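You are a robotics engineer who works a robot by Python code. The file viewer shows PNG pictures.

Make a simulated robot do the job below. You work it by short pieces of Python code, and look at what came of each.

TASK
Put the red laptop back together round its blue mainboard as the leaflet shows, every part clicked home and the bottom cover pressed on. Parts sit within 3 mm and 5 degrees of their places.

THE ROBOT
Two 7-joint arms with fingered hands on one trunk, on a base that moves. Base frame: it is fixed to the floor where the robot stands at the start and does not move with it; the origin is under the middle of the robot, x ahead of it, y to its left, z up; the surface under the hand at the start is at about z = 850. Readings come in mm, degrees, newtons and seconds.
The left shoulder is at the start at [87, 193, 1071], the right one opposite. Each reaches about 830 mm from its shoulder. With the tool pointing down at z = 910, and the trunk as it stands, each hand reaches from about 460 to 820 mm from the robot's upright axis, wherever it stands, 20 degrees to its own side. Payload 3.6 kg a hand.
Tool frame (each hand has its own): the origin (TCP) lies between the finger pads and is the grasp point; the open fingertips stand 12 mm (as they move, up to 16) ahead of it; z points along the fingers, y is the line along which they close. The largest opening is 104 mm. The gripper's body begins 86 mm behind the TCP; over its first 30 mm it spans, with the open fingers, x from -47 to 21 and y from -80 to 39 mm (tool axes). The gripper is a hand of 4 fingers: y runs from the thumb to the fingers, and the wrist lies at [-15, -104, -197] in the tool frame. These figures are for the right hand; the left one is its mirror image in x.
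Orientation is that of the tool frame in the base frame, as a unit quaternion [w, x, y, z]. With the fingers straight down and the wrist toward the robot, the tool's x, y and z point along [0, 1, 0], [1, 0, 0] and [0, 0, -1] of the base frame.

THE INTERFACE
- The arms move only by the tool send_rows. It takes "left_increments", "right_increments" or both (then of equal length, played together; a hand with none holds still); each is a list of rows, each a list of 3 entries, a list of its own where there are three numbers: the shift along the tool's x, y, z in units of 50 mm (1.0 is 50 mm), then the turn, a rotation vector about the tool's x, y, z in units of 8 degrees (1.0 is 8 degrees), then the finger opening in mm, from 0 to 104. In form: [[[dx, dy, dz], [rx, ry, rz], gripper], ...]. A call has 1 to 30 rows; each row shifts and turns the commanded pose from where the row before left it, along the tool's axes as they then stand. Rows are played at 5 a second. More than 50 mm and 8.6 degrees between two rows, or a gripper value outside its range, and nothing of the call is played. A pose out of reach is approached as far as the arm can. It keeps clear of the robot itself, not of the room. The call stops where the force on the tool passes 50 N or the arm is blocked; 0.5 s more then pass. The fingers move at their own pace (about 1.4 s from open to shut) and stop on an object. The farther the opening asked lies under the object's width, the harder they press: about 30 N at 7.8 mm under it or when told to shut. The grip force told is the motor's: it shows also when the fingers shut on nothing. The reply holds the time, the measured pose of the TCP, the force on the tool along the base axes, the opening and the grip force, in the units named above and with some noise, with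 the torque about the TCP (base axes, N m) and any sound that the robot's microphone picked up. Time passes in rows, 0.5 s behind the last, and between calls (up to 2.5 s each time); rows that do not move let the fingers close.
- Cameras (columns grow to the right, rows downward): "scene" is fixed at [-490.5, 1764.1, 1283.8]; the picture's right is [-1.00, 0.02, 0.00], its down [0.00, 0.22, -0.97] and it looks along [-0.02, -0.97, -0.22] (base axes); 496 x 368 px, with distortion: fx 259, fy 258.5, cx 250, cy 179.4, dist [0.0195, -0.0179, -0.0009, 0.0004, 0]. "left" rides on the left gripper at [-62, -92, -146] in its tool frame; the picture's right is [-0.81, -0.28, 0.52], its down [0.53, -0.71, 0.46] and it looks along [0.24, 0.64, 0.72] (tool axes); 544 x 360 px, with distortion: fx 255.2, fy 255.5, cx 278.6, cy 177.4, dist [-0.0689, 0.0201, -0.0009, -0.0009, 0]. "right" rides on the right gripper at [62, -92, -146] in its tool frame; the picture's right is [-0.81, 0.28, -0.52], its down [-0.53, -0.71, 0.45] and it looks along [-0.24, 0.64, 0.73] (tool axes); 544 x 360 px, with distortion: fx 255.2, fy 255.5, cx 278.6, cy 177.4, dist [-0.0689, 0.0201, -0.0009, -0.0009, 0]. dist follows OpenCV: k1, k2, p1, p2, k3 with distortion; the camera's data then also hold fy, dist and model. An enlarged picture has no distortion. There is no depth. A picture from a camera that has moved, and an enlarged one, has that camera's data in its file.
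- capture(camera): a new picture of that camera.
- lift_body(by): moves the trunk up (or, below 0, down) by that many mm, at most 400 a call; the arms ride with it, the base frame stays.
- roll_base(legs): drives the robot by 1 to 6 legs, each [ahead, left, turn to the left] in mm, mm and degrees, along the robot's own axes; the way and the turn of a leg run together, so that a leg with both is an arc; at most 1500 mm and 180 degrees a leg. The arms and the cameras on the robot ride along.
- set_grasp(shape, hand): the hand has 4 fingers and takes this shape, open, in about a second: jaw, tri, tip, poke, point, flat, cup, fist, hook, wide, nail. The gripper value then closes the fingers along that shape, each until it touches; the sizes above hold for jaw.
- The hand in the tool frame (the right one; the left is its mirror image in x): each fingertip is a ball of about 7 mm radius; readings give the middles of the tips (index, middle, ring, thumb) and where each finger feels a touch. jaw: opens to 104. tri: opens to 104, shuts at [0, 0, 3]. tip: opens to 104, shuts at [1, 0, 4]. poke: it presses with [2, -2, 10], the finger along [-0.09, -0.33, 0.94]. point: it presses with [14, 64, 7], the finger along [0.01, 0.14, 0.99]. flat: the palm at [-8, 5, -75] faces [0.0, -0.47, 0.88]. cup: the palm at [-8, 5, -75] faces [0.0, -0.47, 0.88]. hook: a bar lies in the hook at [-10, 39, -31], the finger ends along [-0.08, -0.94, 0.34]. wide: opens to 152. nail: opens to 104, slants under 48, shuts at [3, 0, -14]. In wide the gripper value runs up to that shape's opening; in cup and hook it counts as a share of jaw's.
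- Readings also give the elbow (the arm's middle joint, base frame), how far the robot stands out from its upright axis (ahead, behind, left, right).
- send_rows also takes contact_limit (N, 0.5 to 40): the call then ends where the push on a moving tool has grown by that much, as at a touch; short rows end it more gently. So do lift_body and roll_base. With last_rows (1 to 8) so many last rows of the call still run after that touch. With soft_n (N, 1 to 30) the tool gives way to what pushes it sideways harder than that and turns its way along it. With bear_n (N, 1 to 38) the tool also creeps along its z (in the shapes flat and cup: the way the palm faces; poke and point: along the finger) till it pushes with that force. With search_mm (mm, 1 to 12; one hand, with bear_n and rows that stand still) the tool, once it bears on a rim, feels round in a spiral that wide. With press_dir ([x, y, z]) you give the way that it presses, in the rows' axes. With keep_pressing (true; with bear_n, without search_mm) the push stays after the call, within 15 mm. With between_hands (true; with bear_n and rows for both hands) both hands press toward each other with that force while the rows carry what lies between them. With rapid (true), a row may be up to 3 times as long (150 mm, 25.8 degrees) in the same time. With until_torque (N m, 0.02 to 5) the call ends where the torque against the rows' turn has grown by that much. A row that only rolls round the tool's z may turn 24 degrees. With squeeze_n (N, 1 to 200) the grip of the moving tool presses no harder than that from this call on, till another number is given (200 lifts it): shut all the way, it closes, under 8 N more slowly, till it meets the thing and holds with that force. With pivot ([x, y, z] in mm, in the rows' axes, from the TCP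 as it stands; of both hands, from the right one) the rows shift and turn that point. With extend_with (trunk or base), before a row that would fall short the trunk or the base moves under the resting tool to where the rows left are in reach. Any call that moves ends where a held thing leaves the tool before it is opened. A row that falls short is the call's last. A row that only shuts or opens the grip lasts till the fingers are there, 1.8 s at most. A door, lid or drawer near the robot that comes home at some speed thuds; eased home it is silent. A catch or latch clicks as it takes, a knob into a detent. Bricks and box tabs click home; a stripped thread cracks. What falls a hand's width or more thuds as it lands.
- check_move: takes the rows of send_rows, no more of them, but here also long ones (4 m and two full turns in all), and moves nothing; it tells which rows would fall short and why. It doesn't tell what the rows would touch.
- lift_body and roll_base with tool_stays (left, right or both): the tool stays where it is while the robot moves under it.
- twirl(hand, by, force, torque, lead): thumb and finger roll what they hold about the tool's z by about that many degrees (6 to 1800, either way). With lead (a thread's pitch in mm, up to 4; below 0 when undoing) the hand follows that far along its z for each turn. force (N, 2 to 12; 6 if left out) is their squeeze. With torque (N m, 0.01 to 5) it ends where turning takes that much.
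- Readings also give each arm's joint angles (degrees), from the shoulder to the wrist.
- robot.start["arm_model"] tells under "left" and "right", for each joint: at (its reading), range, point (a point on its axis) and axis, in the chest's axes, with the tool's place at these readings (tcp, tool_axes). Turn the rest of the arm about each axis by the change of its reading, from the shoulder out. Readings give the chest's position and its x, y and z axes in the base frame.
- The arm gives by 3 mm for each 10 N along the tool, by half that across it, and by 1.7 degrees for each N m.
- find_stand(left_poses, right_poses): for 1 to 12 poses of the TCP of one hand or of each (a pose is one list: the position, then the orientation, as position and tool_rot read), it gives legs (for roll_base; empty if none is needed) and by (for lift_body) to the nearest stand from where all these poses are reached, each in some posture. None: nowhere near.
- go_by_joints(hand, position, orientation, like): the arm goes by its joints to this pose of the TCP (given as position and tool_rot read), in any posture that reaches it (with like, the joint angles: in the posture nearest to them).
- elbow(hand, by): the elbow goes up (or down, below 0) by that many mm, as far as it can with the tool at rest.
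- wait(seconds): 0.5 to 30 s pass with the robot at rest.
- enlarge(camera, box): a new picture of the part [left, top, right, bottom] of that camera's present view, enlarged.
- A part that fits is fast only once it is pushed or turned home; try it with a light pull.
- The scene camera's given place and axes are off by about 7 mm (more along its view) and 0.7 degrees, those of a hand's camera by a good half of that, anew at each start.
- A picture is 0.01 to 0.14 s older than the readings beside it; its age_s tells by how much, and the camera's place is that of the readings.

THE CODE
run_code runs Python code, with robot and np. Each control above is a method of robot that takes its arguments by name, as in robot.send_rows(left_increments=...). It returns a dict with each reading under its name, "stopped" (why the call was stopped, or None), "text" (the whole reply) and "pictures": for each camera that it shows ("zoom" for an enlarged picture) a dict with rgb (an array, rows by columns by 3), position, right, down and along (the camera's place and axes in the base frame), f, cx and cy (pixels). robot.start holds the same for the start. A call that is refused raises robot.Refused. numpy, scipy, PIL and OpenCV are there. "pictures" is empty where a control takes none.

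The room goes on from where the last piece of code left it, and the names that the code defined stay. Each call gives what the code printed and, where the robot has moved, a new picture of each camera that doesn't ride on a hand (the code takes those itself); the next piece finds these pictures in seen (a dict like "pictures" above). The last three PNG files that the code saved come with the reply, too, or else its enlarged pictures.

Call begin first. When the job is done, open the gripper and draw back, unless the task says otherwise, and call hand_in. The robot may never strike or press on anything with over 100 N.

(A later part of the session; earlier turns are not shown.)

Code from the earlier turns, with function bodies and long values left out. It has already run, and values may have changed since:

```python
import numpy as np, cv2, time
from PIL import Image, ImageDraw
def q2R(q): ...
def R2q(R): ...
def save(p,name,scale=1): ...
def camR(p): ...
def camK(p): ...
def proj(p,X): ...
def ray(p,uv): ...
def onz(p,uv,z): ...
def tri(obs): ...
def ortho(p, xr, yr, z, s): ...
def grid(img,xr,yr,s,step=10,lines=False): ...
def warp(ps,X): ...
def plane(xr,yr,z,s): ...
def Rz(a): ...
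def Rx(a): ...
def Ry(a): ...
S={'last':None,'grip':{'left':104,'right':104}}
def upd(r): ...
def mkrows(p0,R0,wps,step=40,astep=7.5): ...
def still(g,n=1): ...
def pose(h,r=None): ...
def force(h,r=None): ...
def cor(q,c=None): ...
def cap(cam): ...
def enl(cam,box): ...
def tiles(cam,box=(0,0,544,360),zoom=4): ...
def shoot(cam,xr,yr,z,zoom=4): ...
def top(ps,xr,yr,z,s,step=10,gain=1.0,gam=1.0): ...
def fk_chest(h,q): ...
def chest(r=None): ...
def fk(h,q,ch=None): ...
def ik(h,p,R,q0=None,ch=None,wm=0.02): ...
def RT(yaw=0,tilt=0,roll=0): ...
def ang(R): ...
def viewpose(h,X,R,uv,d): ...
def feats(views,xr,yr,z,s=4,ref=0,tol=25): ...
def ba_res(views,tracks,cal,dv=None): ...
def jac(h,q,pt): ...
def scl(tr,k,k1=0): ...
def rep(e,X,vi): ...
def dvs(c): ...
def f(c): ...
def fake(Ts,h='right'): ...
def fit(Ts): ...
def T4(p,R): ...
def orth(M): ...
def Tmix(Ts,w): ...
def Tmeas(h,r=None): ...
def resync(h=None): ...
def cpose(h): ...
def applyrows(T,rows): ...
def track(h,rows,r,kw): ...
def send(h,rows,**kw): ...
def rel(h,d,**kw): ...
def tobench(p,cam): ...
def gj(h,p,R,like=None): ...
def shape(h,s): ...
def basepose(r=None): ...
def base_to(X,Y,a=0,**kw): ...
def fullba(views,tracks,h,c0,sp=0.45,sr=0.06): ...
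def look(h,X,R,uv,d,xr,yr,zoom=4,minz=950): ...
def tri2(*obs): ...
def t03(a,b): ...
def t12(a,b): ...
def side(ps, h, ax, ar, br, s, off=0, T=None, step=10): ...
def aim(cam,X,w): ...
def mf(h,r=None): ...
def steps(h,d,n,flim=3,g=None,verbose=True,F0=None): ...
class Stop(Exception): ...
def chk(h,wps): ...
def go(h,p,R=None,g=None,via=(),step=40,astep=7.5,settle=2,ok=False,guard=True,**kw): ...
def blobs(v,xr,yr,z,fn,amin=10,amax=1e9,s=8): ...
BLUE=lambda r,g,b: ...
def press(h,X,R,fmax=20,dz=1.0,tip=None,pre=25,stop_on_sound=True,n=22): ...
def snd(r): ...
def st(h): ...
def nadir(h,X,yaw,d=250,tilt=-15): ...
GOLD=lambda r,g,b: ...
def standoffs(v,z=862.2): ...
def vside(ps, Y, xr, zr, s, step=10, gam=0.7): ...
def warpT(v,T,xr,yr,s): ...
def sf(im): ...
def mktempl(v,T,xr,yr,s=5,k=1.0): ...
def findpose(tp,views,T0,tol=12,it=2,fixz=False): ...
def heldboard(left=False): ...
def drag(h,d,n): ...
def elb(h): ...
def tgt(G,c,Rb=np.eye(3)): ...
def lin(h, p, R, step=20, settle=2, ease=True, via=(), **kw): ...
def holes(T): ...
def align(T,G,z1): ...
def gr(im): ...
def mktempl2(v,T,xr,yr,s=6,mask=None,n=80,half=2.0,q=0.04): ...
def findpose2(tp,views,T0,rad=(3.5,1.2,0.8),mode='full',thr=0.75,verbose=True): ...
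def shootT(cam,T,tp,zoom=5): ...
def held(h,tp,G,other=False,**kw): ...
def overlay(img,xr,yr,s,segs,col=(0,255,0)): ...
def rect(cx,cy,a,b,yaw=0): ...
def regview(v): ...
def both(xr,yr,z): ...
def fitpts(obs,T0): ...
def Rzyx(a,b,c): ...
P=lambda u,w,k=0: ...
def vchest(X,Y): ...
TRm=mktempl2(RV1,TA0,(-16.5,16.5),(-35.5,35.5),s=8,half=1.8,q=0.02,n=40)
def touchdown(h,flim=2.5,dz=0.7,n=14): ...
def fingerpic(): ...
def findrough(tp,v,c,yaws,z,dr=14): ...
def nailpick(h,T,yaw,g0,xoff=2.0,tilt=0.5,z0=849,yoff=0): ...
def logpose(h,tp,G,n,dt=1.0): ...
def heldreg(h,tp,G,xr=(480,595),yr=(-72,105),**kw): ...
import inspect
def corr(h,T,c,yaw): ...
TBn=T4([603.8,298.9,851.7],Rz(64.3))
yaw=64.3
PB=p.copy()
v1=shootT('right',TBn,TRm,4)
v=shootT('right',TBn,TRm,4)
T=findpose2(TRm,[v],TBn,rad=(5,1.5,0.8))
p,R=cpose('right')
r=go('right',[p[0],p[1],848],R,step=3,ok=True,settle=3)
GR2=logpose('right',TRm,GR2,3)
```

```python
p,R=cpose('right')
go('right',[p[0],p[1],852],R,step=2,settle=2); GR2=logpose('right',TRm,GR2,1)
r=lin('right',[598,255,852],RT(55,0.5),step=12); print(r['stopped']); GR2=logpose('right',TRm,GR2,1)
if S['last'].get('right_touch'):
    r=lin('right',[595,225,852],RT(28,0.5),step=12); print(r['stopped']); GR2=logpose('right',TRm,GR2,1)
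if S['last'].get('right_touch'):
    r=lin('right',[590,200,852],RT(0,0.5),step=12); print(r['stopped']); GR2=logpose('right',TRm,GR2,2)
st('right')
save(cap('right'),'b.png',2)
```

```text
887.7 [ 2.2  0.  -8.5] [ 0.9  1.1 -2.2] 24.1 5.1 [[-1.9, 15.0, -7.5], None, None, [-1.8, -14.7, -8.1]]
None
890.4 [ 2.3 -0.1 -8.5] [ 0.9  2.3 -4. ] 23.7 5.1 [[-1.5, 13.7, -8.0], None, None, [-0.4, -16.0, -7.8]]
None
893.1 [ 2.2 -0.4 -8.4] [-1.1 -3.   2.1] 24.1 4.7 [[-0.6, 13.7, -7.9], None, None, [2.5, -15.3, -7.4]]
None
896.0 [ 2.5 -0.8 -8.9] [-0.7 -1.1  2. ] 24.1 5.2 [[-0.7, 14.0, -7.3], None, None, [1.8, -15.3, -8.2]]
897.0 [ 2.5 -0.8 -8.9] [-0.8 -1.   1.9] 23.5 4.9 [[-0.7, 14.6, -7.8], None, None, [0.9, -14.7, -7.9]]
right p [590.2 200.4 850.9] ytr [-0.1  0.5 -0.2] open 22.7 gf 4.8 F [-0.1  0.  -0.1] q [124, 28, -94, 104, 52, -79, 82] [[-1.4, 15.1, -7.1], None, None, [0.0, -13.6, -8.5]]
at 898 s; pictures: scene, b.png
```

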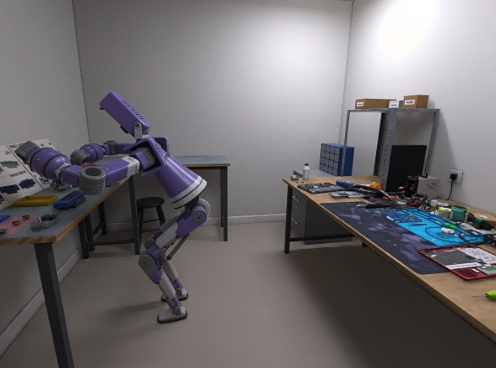

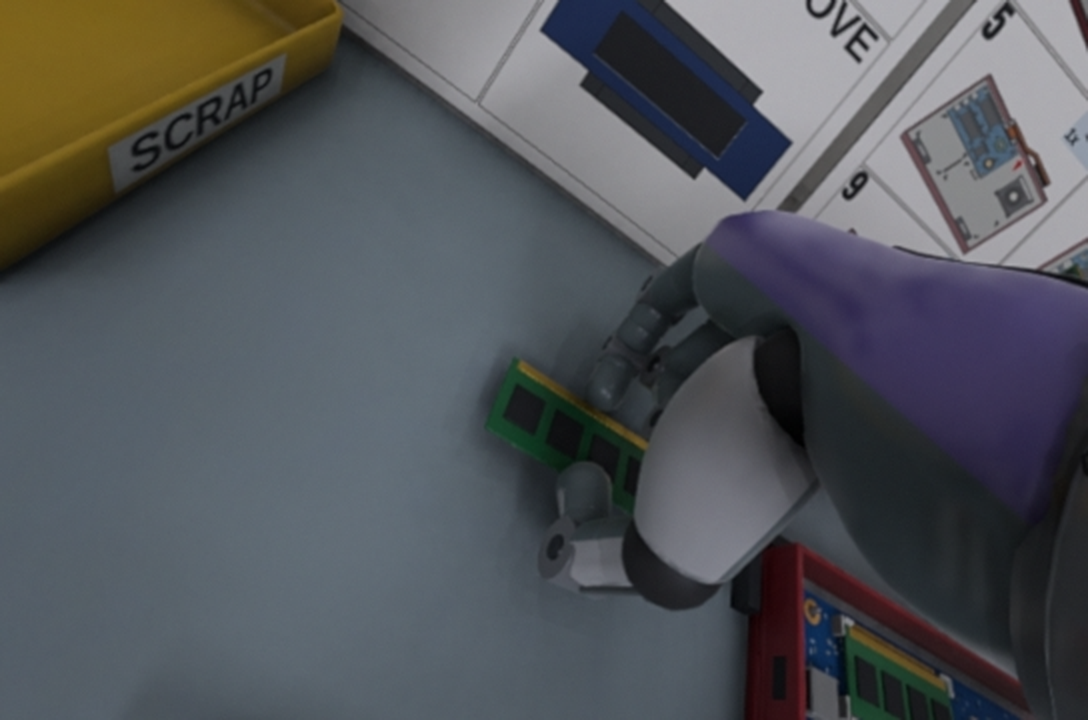

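```python
r=lin('right',[585,190,880],RT(0,0.5),step=12); GR2=logpose('right',TRm,GR2,1)
r=lin('right',[540,95,882],RT(0,0.5),step=16); GR2=logpose('right',TRm,GR2,1)
if S['last'].get('right_touch'):
    r=lin('right',[511.5,43,870],RT(0.5,0.5),step=12,via=[(np.array([513,48,880.]),RT(0.5,0.5))]); GR2=logpose('right',TRm,GR2,1); st('right')
    go('left',[570,205,964],RT(-65,25),via=[([580,250,1000],RT(-65,25))],step=35); st('left')
    T,GR2,vs=heldreg('right',TRm,GR2); st('right')
    Image.fromarray(np.hstack([top(vs[0],(480,550),(0,95),867,7),top(vs[1],(480,550),(0,95),867,7)])).save('a.png')
```

```text
899.3 [ 2.1 -0.3 -8.4] [-0.6  1.7  1.5] 22.9 4.9 [[-1.8, 14.6, -7.2], None, None, [-0.4, -15.7, -8.2]]
902.8 [ 2.1 -0.3 -8.5] [-0.6 -0.3  2.3] 22.9 4.9 [[-2.5, 13.9, -8.5], None, None, [0.3, -16.0, -8.0]]
906.1 [ 1.3 -0.6 -8.3] [ 2.2 -1.   1.3] 22.9 5.0 [[-1.9, 14.0, -8.1], None, None, [-0.1, -14.3, -8.2]]
right p [511.5  43.1 870.2] ytr [0.3 0.6 0. ] open 23.2 gf 4.9 F [ 0.2  0.2 -0.5] q [125, 62, -92, 131, 54, -76, 73] [[-1.8, 14.1, -8.5], None, None, [0.4, -14.3, -8.3]]
left p [570.9 206.8 964. ] ytr [-64.9  25.   -0.1] open 0.1 gf 0.1 F [-0.1 -0.6  0.1] q [105, 39, -60, 105, 86, -49, -7] 
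  matches [55] rms 0.047 pos [533.7   15.63 861.6 ] ypr [-0.09  0.12  0.02] camshift [ 0. -0. -0.]
  matches [54] rms 0.057 pos [532.94  15.34 862.93] ypr [-0.14  0.08 -0.03] camshift [ 0. -0. -0.]
  n [9, 12] rms 0.091 pos [509.8   43.9  878.04] ypr [-0.05 -0.63  1.03] camshift [-0.  -0.5 -0.2  0.   0.5  0.2]
right p [511.4  43.3 870.2] ytr [0.3 0.6 0. ] open 23.2 gf 4.8 F [ 0.3  0.3 -0.4] q [125, 62, -92, 131, 54, -76, 73] [[-2.0, 14.5, -8.4], None, None, [1.4, -15.1, -7.9]]
at 909 s; pictures: scene, a.png
```

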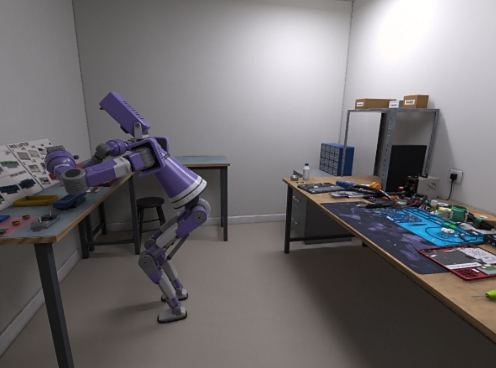

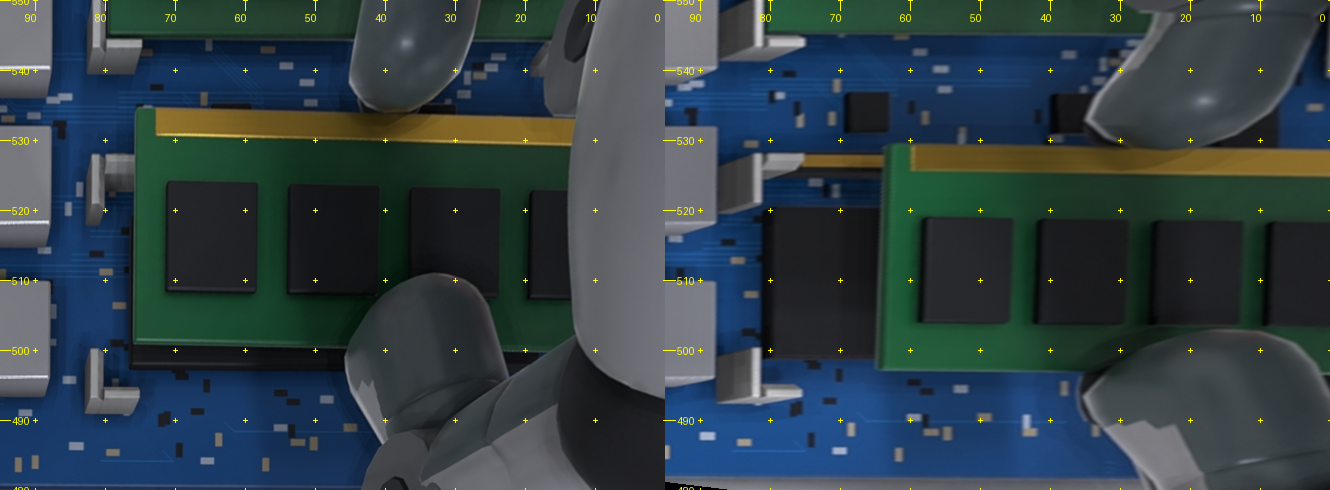

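```python
corr('right',T,(510.77,45.48),-0.22)
p,R=cpose('right'); lin('right',p+[0,0,-7],R,step=3,settle=4)
T,GR2,vs=heldreg('right',TRm,GR2); st('right')
Image.fromarray(np.hstack([top(vs[0],(480,550),(0,95),869,7),top(vs[1],(480,550),(0,95),869,7)])).save('a.png')
```

```text
corr [0.97 1.58 0.  ] -0.17
  matches [51] rms 0.05 pos [533.38  15.16 861.98] ypr [-0.16  0.07  0.  ] camshift [-0. -0.  0.]
  matches [59] rms 0.052 pos [533.26  14.89 862.84] ypr [-0.12  0.08 -0.1 ] camshift [0. 0. 0.]
  n [12, 12] rms 0.099 pos [511.11  46.01 870.59] ypr [-0.03 -1.09  1.28] camshift [ 0.  -0.4 -0.2 -0.   0.4  0.2]
right p [512.7  44.5 862.1] ytr [0.3 0.6 0. ] open 23.2 gf 4.8 F [ 0.1  0.  -0.2] q [124, 62, -93, 130, 52, -75, 74] [[-2.4, 13.6, -8.3], None, None, [1.1, -15.6, -8.3]]
at 912 s; pictures: scene, a.png
```

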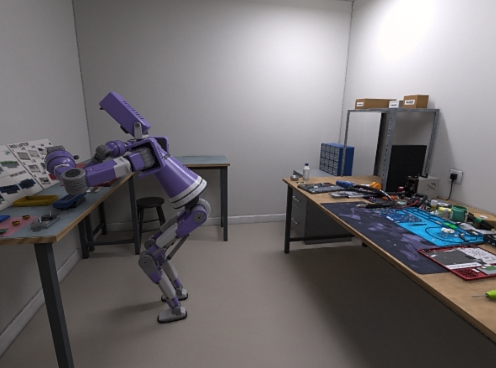

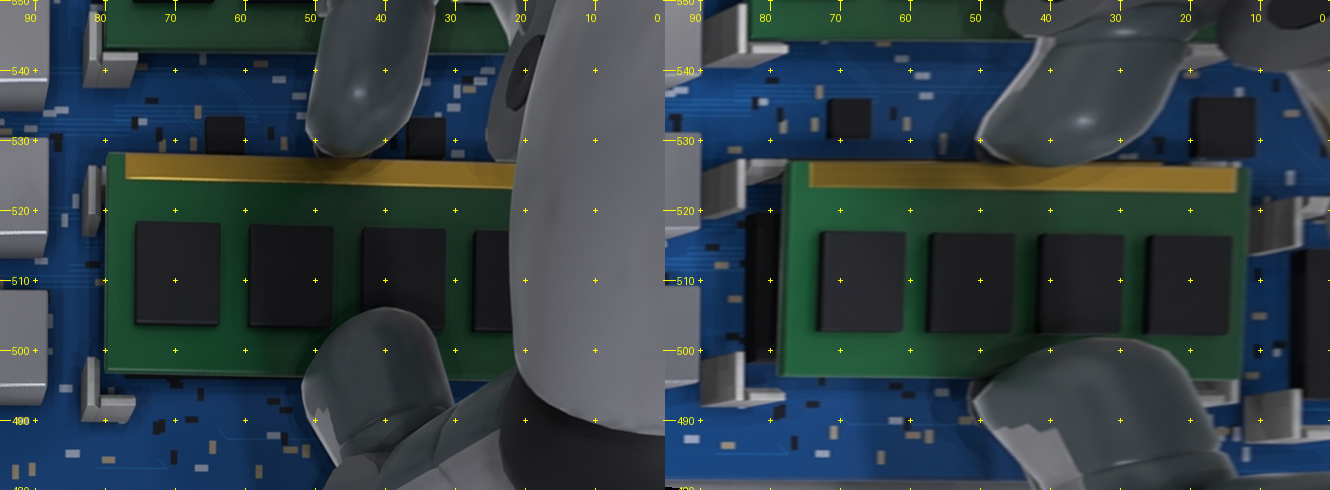

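```python
corr('right',T,(510.77,45.48),-0.22)
F=steps('right',[0,0,-0.8],7,flim=1.0)
T,GR2,vs=heldreg('right',TRm,GR2); st('right')
Image.fromarray(np.hstack([top(vs[0],(480,550),(0,95),867,7),top(vs[1],(480,550),(0,95),867,7)])).save('a.png')
```

```text
corr [-0.35 -0.53  0.  ] -0.19
 cmd [512.2  44.  862. ] meas [512.2  43.2 862.8] F [-0.1 -0.1 -0.1] op 23.2
 cmd [512.2  44.  861.2] meas [512.3  43.1 862.9] F [ 0.1 -0.  -0.3] op 23.2
 cmd [512.2  44.  860.4] meas [512.2  44.9 861.4] F [-0.   0.5  0.1] op 23.2
 cmd [512.2  44.  859.6] meas [513.7  44.  860.1] F [-0.3 -0.   0.5] op 22.6
 cmd [512.2  44.  858.8] meas [513.6  44.  859.7] F [-0.4  0.2  1.8] op 22.7
  matches [52] rms 0.044 pos [534.05  15.23 861.82] ypr [ 0.06  0.1  -0.06] camshift [ 0. -0. -0.]
  matches [49] rms 0.051 pos [533.3   15.04 862.91] ypr [-0.08  0.01 -0.11] camshift [ 0. -0. -0.]
  n [11, 10] rms 0.092 pos [511.64  45.69 867.07] ypr [-0.7   0.39  0.01] camshift [ 0.  -0.7 -0.3 -0.   0.7  0.3]
right p [513.6  44.  859.7] ytr [ 0.   0.6 -0.2] open 22.7 gf 4.8 F [-0.4  0.3  1.6] q [124, 62, -93, 130, 52, -76, 75] [[-1.3, 13.8, -7.0], None, None, [2.5, -14.8, -8.6]]
at 919 s; pictures: scene, a.png
```

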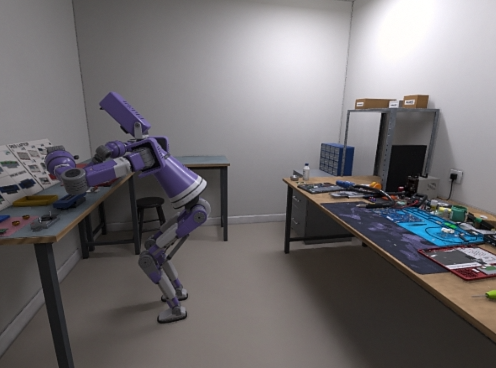

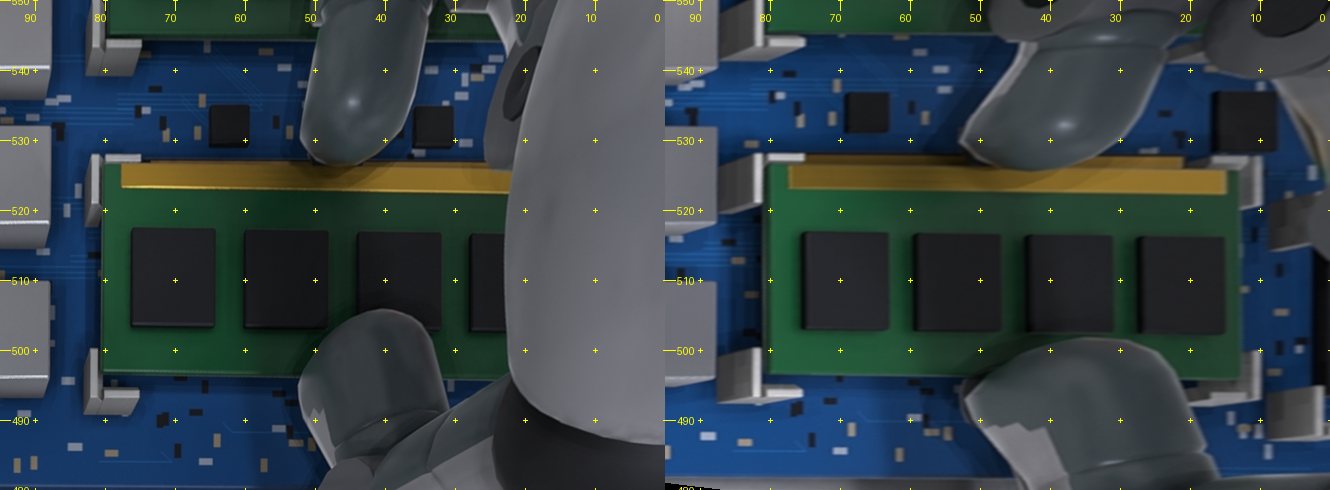

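```python
p,R=cpose('right')
go('right',p+[-0.8,0,0.2],Rz(0.3)@R,settle=4); st('right')
r=send('right',still(30,6),squeeze_n=200); S['grip']['right']=30; st('right'); print(snd(r))
p,R=cpose('right')
go('right',p+[0,0,8],R,step=4,ok=True); go('right',p+[0,0,60],R,step=20,ok=True)
vs=both((480,595),(-72,105),866)
T=findpose2(TRm,vs,T4([510.77,45.48,866],Rz(-0.22)))
Image.fromarray(np.hstack([top(vs[0],(480,550),(0,95),866,7),top(vs[1],(480,550),(0,95),866,7)])).save('a.png')
```

```text
right p [512.6  44.8 860.4] ytr [0.3 0.7 0. ] open 23.3 gf 5.6 F [ 1.1 -0.6  2.7] q [124, 62, -93, 130, 51, -75, 74] [[1.1, 14.1, -6.9], None, None, [1.1, -15.2, -7.9]]
right p [511.9  44.3 858.4] ytr [ 0.3  0.7 -0.1] open 29.9 gf 0.2 F [-0.   0.1  0.8] q [124, 62, -93, 130, 52, -75, 74] 
[]
  matches [102] rms 0.056 pos [533.42  15.22 861.66] ypr [-0.06  0.09  0.05] camshift [-0. -0.  0.]
  matches [86] rms 0.05 pos [533.35  14.88 862.72] ypr [-0.06  0.02 -0.09] camshift [ 0. -0.  0.]
  n [16, 13] rms 0.087 pos [510.41  45.6  866.49] ypr [-0.21  0.93 -0.46] camshift [ 0.1 -0.3 -0.3 -0.1  0.3  0.3]
at 924 s; pictures: scene, a.png
```

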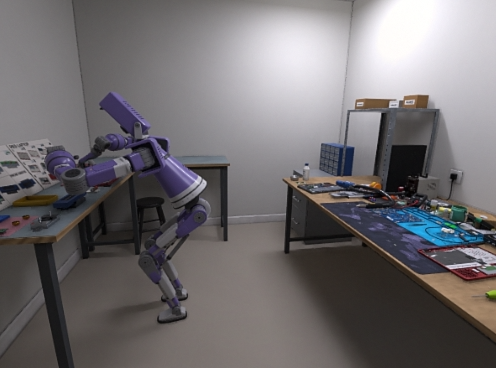

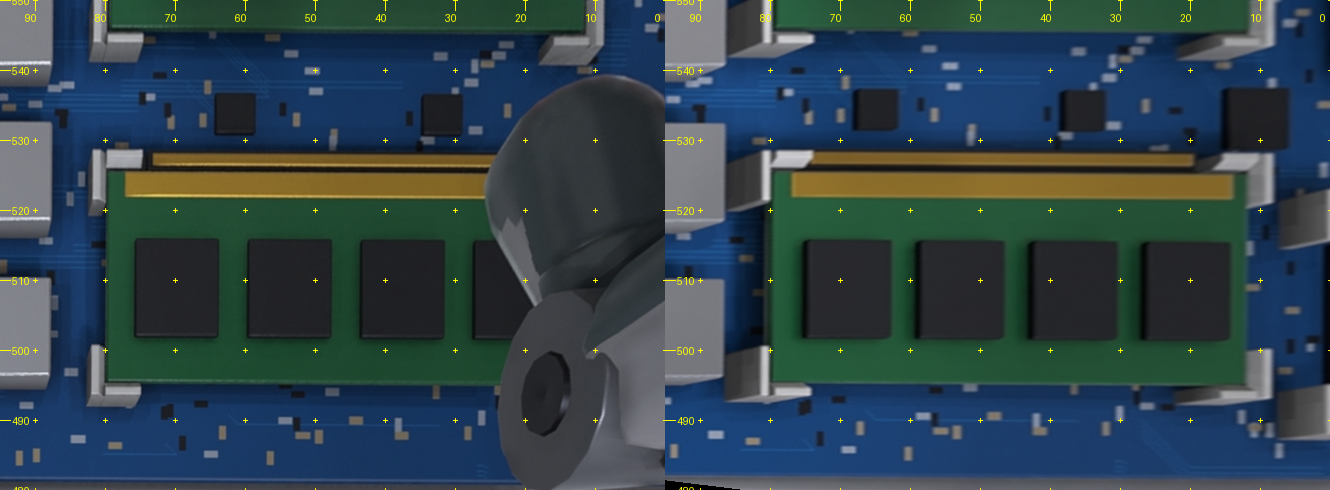

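```python
shape('right','poke')
h=press('right',[511,45.4,867],RT(0,3),fmax=12,tip=[3.5,2,11.5]); print(h); st('right')
go('right',[540,20,950],RT(0,3),step=25)
vs=both((480,595),(-72,105),866)
T=findpose2(TRm,vs,T4([510.77,45.48,866],Rz(-0.22)))
Image.fromarray(np.hstack([top(vs[0],(480,595),(-75,105),866,4),top(vs[1],(480,595),(-75,105),866,4)])).save('a.png')
save(cap('left'),'b.png',2)
```

```text
[] 0.0 [[2.1, 2.9, 3.8], [-8.8, -2.7, -44.1], [-25.3, -7.2, -48.4], [11.2, -1.0, -36.6]]
  z 869.0/869.9 [-0.2 -0.1  0.1]  
  z 868.0/867.2 [ 0.2  0.1 -0.4]  
  z 867.0/867.0 [-0.   0.1  1.8]  
  z 866.0/867.1 [0.3 0.1 2.6] ['heard: snap'] 
True
right p [508.1  41.8 904. ] ytr [-0.1  3.1  0.1] open 0.0 gf 0.1 F [-0.3  0.1  0.5] q [129, 63, -91, 133, 56, -78, 74] 
  matches [158] rms 0.05 pos [533.62  15.41 862.29] ypr [-0.05  0.08  0.04] camshift [ 0.  0. -0.]
  matches [86] rms 0.051 pos [533.26  14.98 862.9 ] ypr [-0.07  0.   -0.08] camshift [ 0. -0. -0.]
  n [22, 13] rms 0.096 pos [510.73  45.31 866.53] ypr [-0.36  1.19 -0.19] camshift [ 0.1 -0.4 -0.3 -0.1  0.4  0.3]
at 933 s; pictures: scene, a.png, b.png
```

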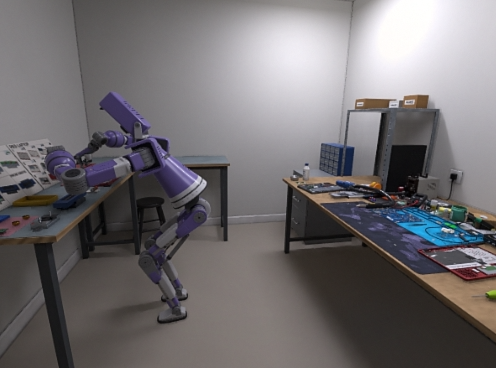

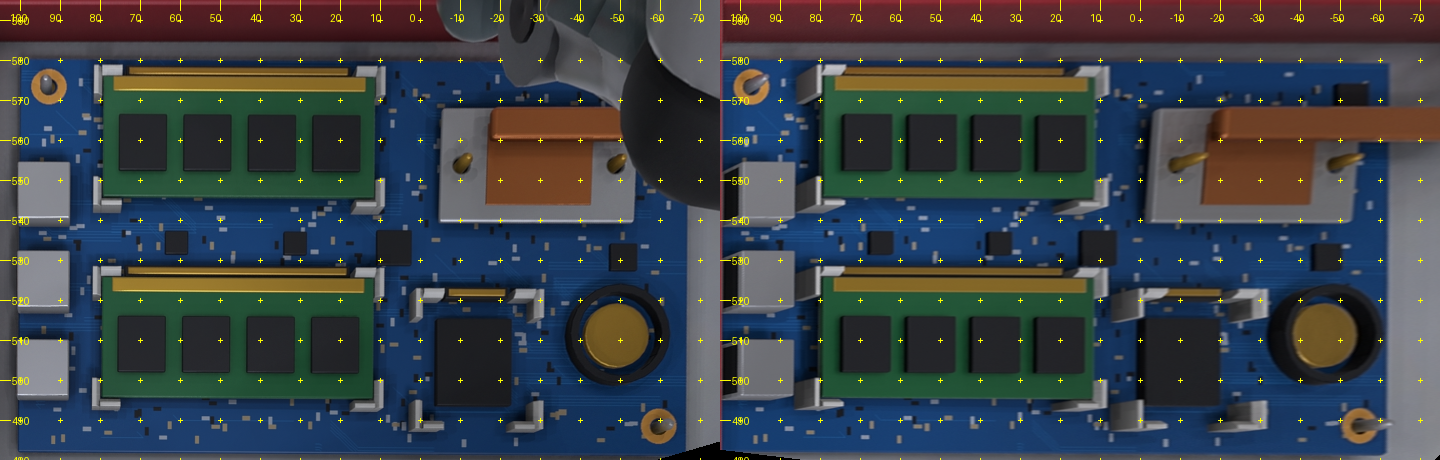

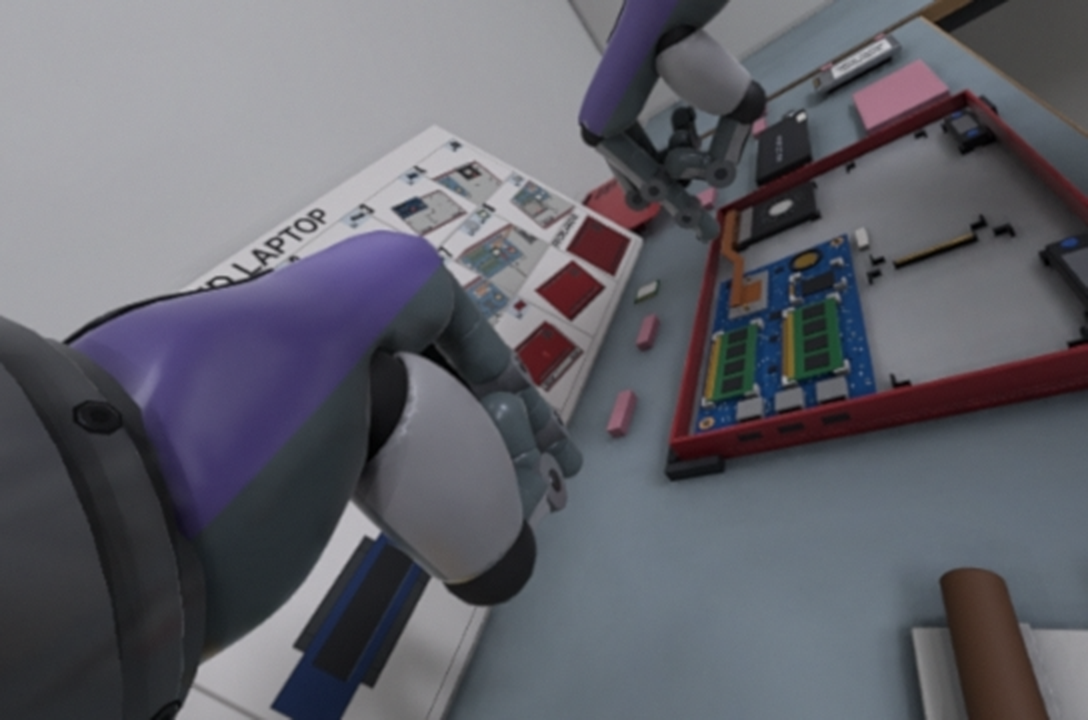

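```python
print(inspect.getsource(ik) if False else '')
q0=np.array(S['last']['right_joint angles'],float)
def reach(h,bx,by,poses,q0=None):
    ch=vchest(bx,by); q=q0; out=[]
    for p,R in poses:
        q,e,m=ik(h,np.array(p,float),R,q,ch); out.append((round(e,1),int(m),int(q[3])))
    return out
ps=[([600,-60,900],RT(40)),([675,-133,880],RT(94)),([675,-133,843],RT(94)),([640,-100,880],RT(45)),([505.5,-15,880],RT(0)),([505.5,-15,860],RT(0))]
for bx in (10,40,70):
    for by in (-100,-30,40,110,180):
        print(bx,by,reach('right',bx,by,ps,q0))
print({k:v for k,v in S['last'].items() if 'stand' in k or 'out' in k})
```

```text
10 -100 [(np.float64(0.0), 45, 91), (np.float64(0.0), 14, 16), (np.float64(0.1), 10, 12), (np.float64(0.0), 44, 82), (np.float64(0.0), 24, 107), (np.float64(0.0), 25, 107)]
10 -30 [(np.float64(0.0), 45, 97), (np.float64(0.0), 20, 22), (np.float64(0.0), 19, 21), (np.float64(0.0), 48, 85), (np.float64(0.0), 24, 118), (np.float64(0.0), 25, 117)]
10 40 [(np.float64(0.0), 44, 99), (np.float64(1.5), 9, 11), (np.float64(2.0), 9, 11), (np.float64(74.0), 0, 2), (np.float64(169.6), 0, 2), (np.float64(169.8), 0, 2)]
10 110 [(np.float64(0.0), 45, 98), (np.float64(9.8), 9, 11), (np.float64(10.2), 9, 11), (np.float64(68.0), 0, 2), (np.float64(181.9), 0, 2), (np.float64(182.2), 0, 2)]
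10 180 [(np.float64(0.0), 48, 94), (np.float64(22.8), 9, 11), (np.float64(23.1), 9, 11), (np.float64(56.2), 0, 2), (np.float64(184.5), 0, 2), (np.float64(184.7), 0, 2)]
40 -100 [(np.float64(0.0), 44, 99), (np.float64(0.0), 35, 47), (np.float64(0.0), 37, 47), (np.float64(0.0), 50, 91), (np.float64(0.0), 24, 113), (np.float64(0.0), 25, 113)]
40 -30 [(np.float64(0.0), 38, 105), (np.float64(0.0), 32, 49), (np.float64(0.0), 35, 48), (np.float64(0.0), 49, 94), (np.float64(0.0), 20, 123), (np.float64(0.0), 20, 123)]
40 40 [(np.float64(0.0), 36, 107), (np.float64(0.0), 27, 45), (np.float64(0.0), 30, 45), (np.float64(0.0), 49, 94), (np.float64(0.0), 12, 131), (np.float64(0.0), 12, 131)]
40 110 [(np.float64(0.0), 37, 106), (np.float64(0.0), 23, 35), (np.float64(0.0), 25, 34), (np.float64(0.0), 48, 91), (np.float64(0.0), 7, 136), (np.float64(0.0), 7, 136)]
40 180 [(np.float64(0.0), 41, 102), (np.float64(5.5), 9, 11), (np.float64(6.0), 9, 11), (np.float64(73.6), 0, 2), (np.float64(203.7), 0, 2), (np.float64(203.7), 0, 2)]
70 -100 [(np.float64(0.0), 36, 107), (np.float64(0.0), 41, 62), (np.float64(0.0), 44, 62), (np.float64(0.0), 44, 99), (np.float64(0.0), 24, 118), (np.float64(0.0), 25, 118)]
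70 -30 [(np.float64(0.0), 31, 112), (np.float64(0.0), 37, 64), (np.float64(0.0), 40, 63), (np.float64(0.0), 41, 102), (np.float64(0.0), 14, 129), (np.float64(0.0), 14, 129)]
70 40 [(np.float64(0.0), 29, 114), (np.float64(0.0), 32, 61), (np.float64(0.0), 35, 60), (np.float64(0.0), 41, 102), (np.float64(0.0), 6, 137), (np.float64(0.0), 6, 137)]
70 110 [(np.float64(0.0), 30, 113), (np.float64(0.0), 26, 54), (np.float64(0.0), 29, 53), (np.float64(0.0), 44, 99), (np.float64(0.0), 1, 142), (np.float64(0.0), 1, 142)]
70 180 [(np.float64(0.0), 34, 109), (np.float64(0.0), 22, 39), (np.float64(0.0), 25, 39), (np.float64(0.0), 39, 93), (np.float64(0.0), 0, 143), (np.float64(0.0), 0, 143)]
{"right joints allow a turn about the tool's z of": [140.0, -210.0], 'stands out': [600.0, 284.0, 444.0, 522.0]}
at 933 s; pictures: none, as the robot has not moved
```

```python
go('left',[560,330,990],RT(-50,25),step=35)
r=base_to(45,-70); print(basepose(), r['stopped']); st('left'); st('right')
X=np.array([675,-133,851.])
p,R=nadir('right',X,60,d=230,tilt=0); print(p.round(), ik('right',p,R)[1:])
p,R=nadir('left',X,-30,d=260,tilt=0); print(p.round(), ik('left',p,R)[1:])
save(cap('left'),'b.png',2); save(cap('right'),'c.png',2)
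```

```text
[] (array([ 45.80785434, -74.3823264 ]), 0.5999999999999996)
(array([ 45.80785434, -74.3823264 ]), 0.5999999999999996) None
left p [591.5  39.6 990.5] ytr [-49.8  25.    0.1] open 0.1 gf 0.0 F [ 0.3 -0.1 -0.3] q [103, 59, -53, 116, 85, -49, 3] 
right p [ 572.3 -273.3  950.6] ytr [ 0.  3. -0.] open 0.0 gf 0.1 F [-0.6 -0.2  0. ] q [133, 63, -86, 124, 64, -78, 64] 
[775. -84. 935.] (np.float64(4.665017500754936), np.float64(9.18876215381544))
[ 786. -125.  965.] (np.float64(3.5112367264237294), np.float64(9.237837626090561))
at 938 s; pictures: scene, b.png, c.png
```

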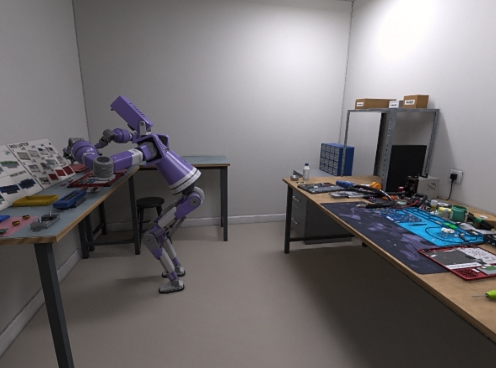

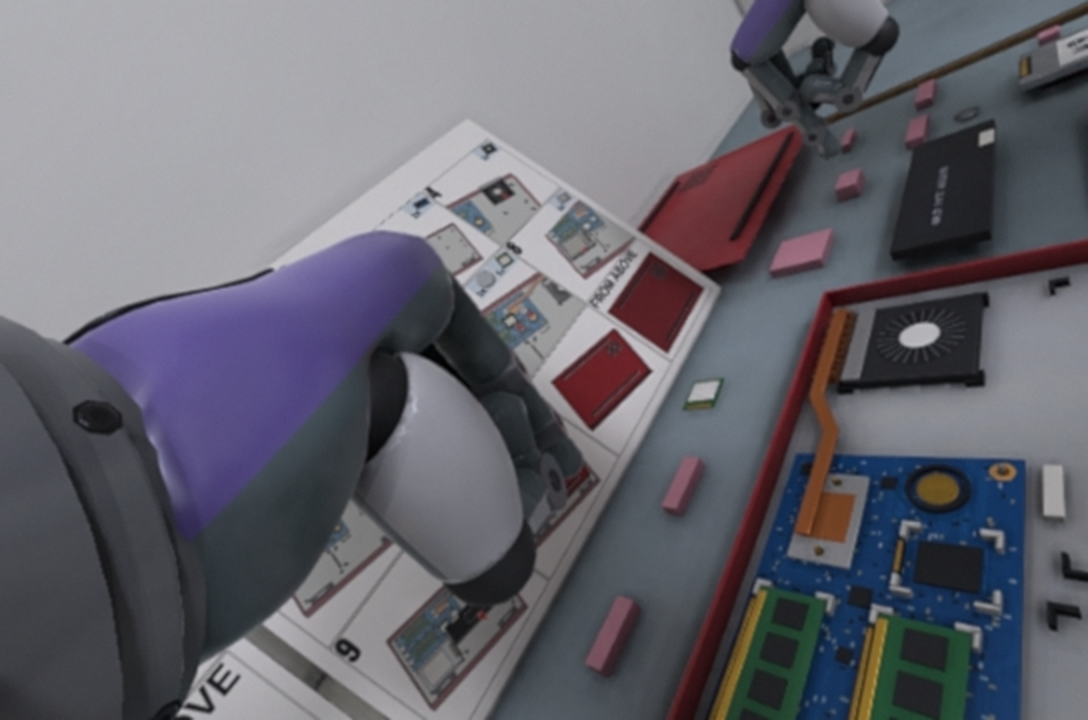

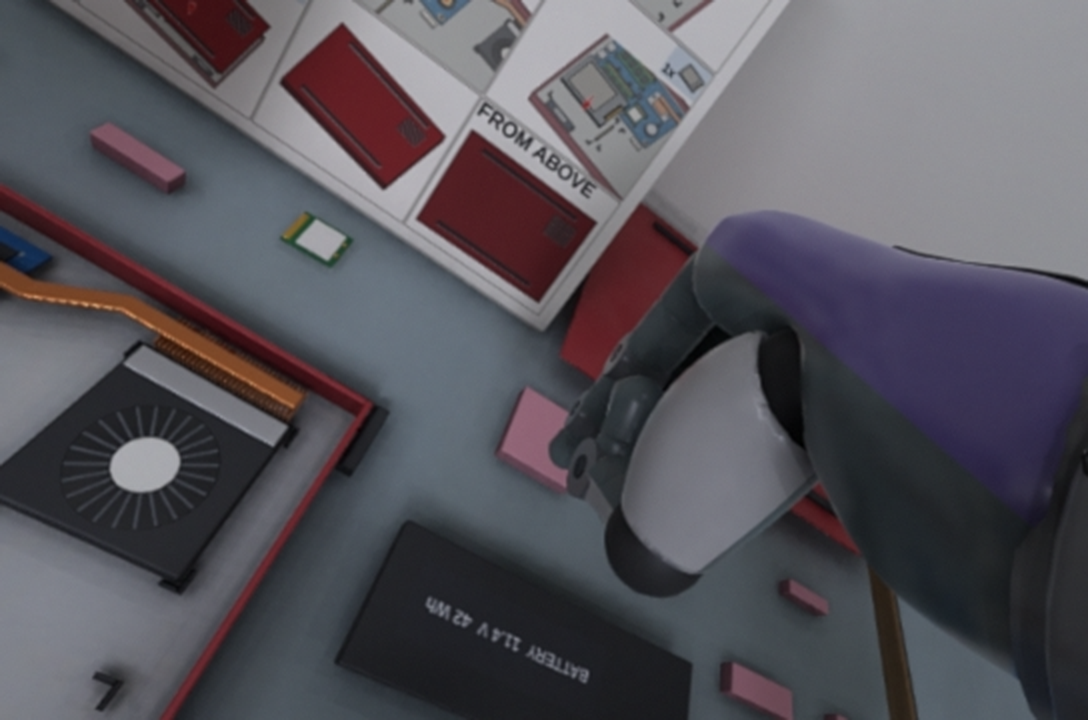

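```python
shape('right','nail')
go('right',[668,-150,915],RT(94,0.5),g=31,via=[([610,-220,945],RT(45,1))],step=30); st('right'); print(elb('right').round())
v1=shoot('right',(650,700),(-160,-105),852,6); v2=shoot('left',(650,700),(-160,-105),852,6)
Image.fromarray(np.hstack([top(v1,(650,700),(-160,-105),851.5,12,5),top(v2,(650,700),(-160,-105),851.5,12,5)])).save('a.png')
save(cap('right'),'b.png',2); 
Image.fromarray(top([cap('left')],(580,730),(-260,20),852,4)).save('c.png')
```

```text
[] 96.9 [[0.3, 57.3, 3.7], [-9.2, -3.0, -46.8], [-24.5, -7.2, -55.9], [-0.1, -55.5, 1.9]]
right p [ 668.5 -148.   914.6] ytr [94.1  0.3 -0.3] open 32.0 gf 0.1 F [0.1 0.1 0.4] q [122, 25, -77, 55, 115, -82, -64] 
[ 430. -370. 1068.]
at 943 s; pictures: scene, a.png, b.png, c.png
```

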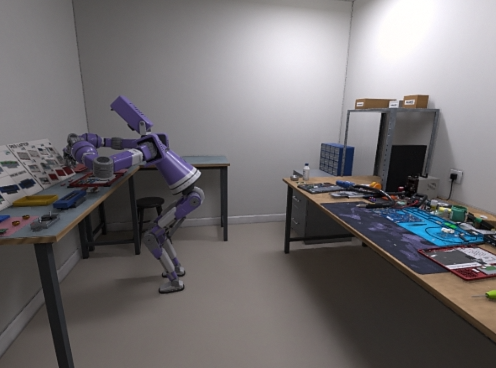

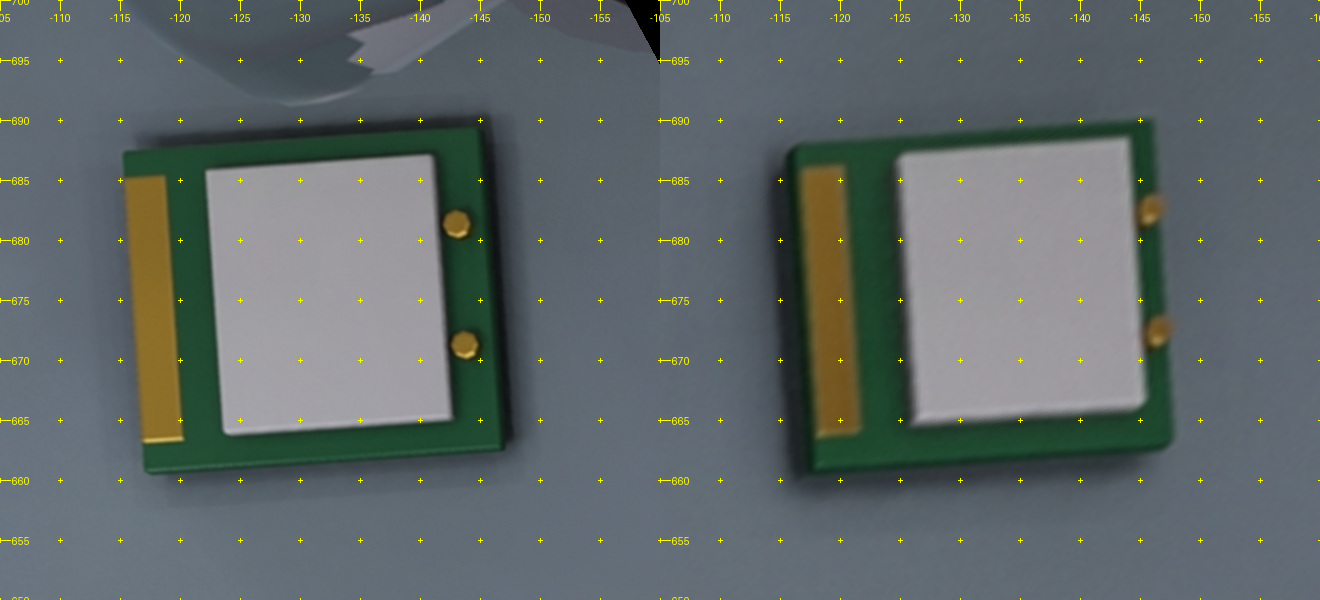

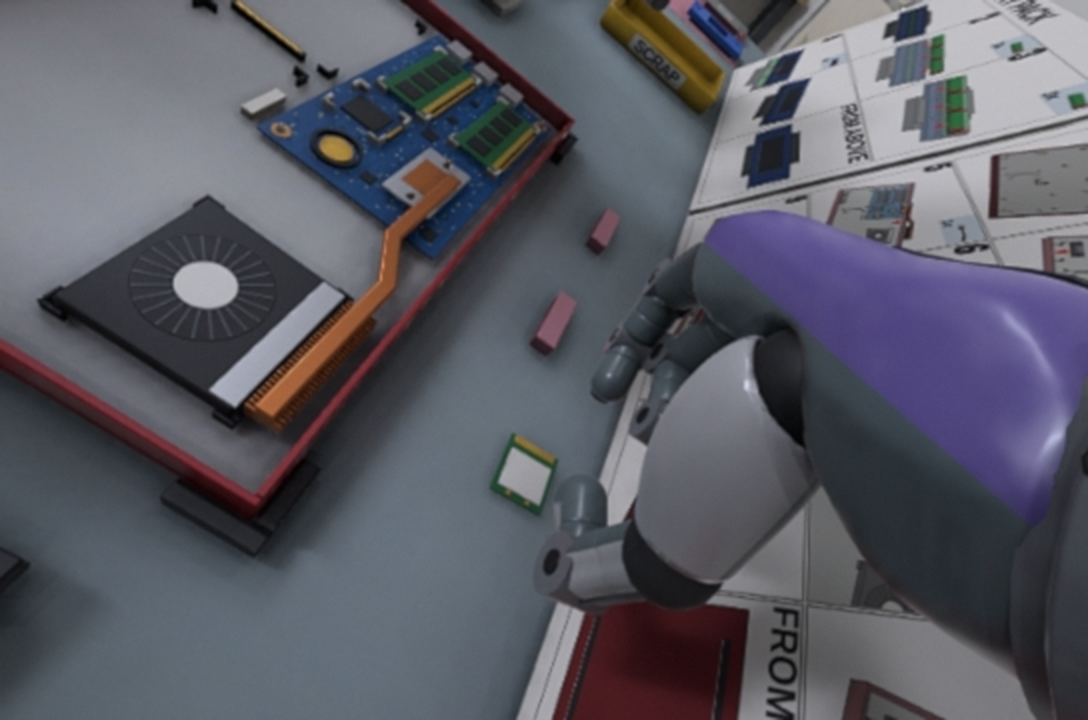

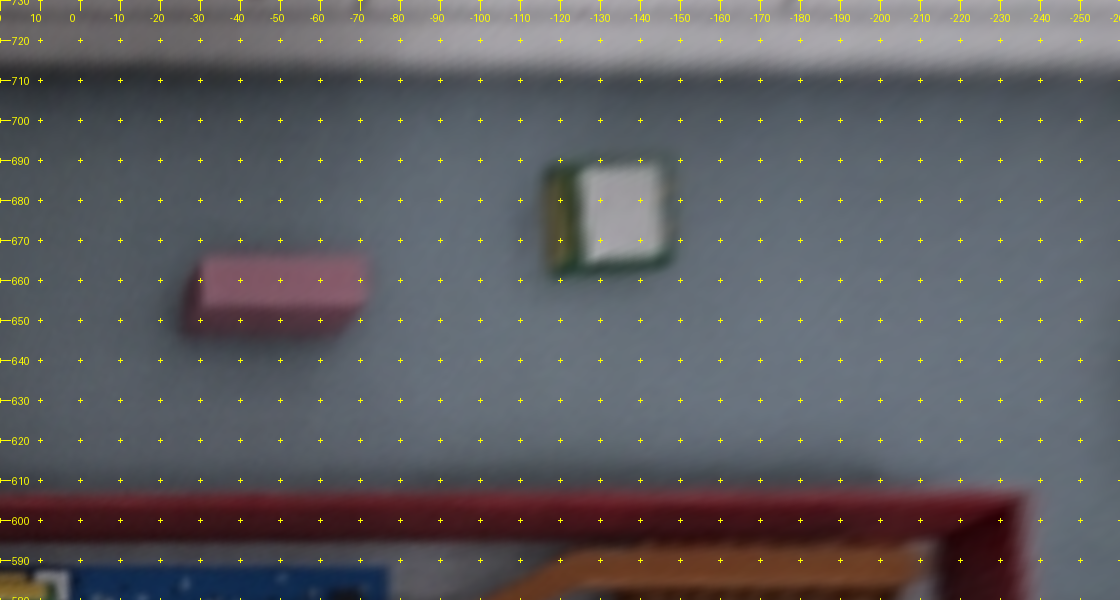

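```python
def brect(v,c,z,fn,r=24,s=10,amin=200):
    xr=(c[0]-r,c[0]+r); yr=(c[1]-r,c[1]+r)
    im=top(v,xr,yr,z,s,0).astype(float); m=fn(im[...,0],im[...,1],im[...,2]).astype(np.uint8)
    m=cv2.morphologyEx(m,cv2.MORPH_OPEN,np.ones((9,9),np.uint8))
    n,lab,stt,cen=cv2.connectedComponentsWithStats(m)
    best=None
    for i in range(1,n):
        if stt[i,4]/s/s>amin:
            pts=np.argwhere(lab==i); P=np.c_[xr[1]-pts[:,0]/s,yr[1]-pts[:,1]/s].astype(np.float32)
            (cx,cy),(a,b),an=cv2.minAreaRect(P); d=np.hypot(cx-c[0],cy-c[1])
            an2=(an+45)%90-45
            if abs(((an-an2)/90)%2-1)<0.5: a,b=b,a
            if best is None or d<best[0]: best=(d,np.array([cx,cy,z]),a,b,an2,stt[i,4]/s/s)
    if best is None: return None
    print('   rect',best[1].round(2),'size %.1f x %.1f yaw %.1f fill %.2f'%(best[2],best[3],best[4],best[5]/best[2]/best[3])); return best[1:]
white=lambda r,g,b:(r>120)&(g>120)&(b>120)&(abs(r-b)<25)
a=brect(v1,(675,-133),853.5,white); b=brect(v2,(675,-133),853.5,white)
print(tri2((v1,a[0]),(v2,b[0])))
gold=lambda r,g,b:(r>100)&(r-b>50)
a=brect(v1,(675,-118),852,gold,amin=40); b=brect(v2,(675,-118),852,gold,amin=40)
print(tri2((v1,a[0]),(v2,b[0])))
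green=lambda r,g,b:(g-r>18)&(g>b)|white(r,g,b)|gold(r,g,b)
TW0=T4([675.0,-131.4,852.2],Rz(93.7))
TWf=mktempl2(v1,TW0,(-19,19),(-17.5,17.5),s=8)
print({k:(np.shape(x) if hasattr(x,'__len__') else x) for k,x in TWf.items()})
T=findpose2(TWf,[v1,v2],TW0)
```

```text
rect [ 674.78 -133.42  853.5 ] size 21.8 x 18.7 yaw 3.9 fill 0.99
   rect [ 674.7  -133.08  853.5 ] size 22.1 x 18.8 yaw 3.9 fill 0.99
(array([ 674.9, -133.3,  853.3]), np.float64(0.02))
   rect [ 674.03 -118.11  852.  ] size 22.1 x 3.3 yaw 3.8 fill 0.99
   rect [ 674.46 -118.71  852.  ] size 21.9 x 3.2 yaw 3.9 fill 0.97
(array([ 674. , -118.3,  852.4]), np.float64(0.08))
{'xr': (2,), 'yr': (2,), 's': 8, 'g': (400, 376, 3), 'im': (400, 376, 3), 'pts': (13, 2), 'h': 16}
  n [13, 5] rms 0.032 pos [ 674.63 -131.67  853.08] ypr [93.63  0.34 -0.2 ] camshift [-0.2 -0.   0.5  0.2  0.  -0.5]
at 943 s; pictures: none, as the robot has not moved
```

```python
TW0=T4([675.0,-131.5,852.3],Rz(93.9))
yaw=93.9; R=RT(yaw,0.5)
p=TW0[:3,3]-RT(yaw)@np.array([0.5,-1.5,0]); p[2]=0; PB=p.copy()
go('right',p+[0,0,880],R,g=31,step=20); go('right',p+[0,0,858],step=10,settle=4); st('right')
v1=shoot('right',(650,700),(-160,-105),852,5); brect(v1,(675,-133),853.3,white)
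go('right',PB+[0,0,850],step=6,settle=3); st('right')
go('right',PB+[0,0,846],step=4,settle=4); st('right')
touchdown('right',flim=3); st('right')
save(aim('left',[675,-125,860],140),'a.png',1); save(aim('right',[675,-131,855],160),'b.png',1)
```

```text
right p [ 675.2 -129.8  857.3] ytr [94.   0.3  0.3] open 32.0 gf 0.0 F [ 0.5 -0.1  0.2] q [119, 22, -80, 52, 115, -78, -68] 
   rect [ 675.21 -133.28  853.3 ] size 21.8 x 18.6 yaw 3.8 fill 0.77
right p [ 675.2 -129.9  849.6] ytr [94.   0.3  0.3] open 32.0 gf 0.0 F [ 0.3  0.5 -0.1] q [118, 22, -80, 52, 115, -77, -68] 
right p [ 674.8 -130.2  845.2] ytr [94.   0.3  0.3] open 32.0 gf 0.1 F [ 0.3  0.1 -0.2] q [118, 22, -80, 51, 115, -77, -68] 
  z 843.1 841.8 [-0.8 -0.   1.1] [[6.0, 18.5, -6.5], None, None, None]
  z 842.4 842.2 [-0.3 -0.2  2.3] [[5.6, 19.1, -6.2], None, None, None]
  z 841.7 841.6 [ 0.2 -0.3  4. ] [[6.1, 18.9, -7.7], None, None, [0.5, -23.8, -7.2]]
right p [ 675.2 -130.4  841.6] ytr [94.   0.3  0.3] open 31.4 gf 0.0 F [ 0.4 -0.2  3.8] q [117, 22, -80, 51, 115, -76, -68] [[6.1, 18.9, -7.7], None, None, [0.5, -23.8, -7.2]]
at 953 s; pictures: scene, a.png, b.png
```

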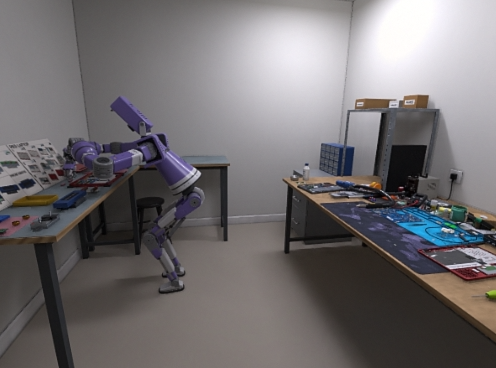

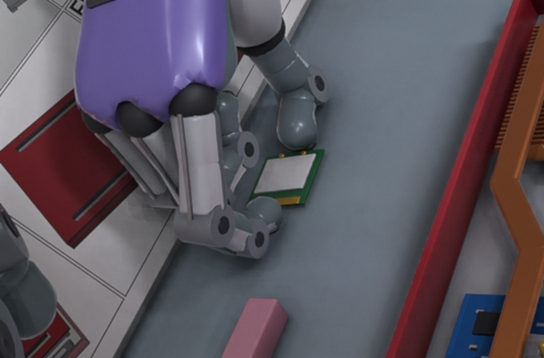

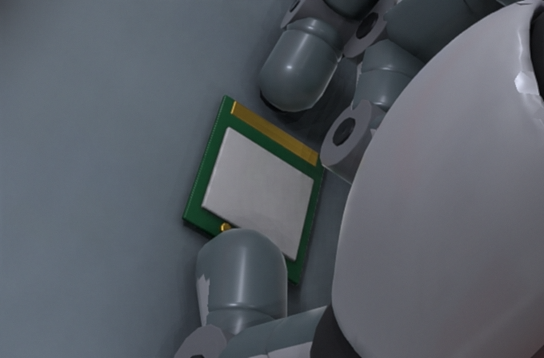

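```python
r=send('right',still(0,6),squeeze_n=5,bear_n=3); S['grip']['right']=0; st('right'); print(snd(r)); resync('right')
v=shootT('right',TW0,TWf,5); T=findpose2(TWf,[v],TW0,rad=(4,1.5,0.8))
p,R=cpose('right')
r=go('right',[p[0],p[1],849],R,step=3,ok=True,settle=3); st('right'); print(r['stopped'])
GW=np.linalg.inv(v[0]['T'])@(T if T is not None else TW0)
GW=logpose('right',TWf,GW,2)
save(aim('left',[675,-125,860],140),'a.png',1); save(aim('right',[675,-131,855],160),'b.png',1)
```

```text
right p [ 674.9 -130.8  842.5] ytr [94.1  0.5  0.4] open 24.9 gf 4.5 F [-0.2  0.5  2.9] q [117, 22, -80, 52, 115, -77, -68] [[-0.2, 14.5, -8.0], None, None, [0.0, -15.4, -8.9]]
[]
  n [8] rms 0.054 pos [ 674.91 -130.97  852.29] ypr [91.38  0.23 -0.57] camshift [ 0.  0. -0.]
right p [ 675.3 -130.6  847.5] ytr [94.   0.5  0.3] open 23.9 gf 4.9 F [ 0.2 -0.1  0.1] q [118, 22, -80, 52, 115, -77, -68] [[-0.8, 14.4, -8.5], None, None, [0.4, -14.6, -8.1]]
None
956.2 [-0.4 -0.5 -8.8] [-3.3  1.7 -1.6] 23.9 4.9 [[-0.8, 14.4, -8.5], None, None, [0.4, -14.6, -8.1]]
957.2 [-0.4 -0.6 -8.9] [-3.3  1.7 -1.5] 23.9 5.0 [[-1.5, 14.6, -7.3], None, None, [0.9, -14.4, -7.7]]
at 958 s; pictures: scene, a.png, b.png
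```

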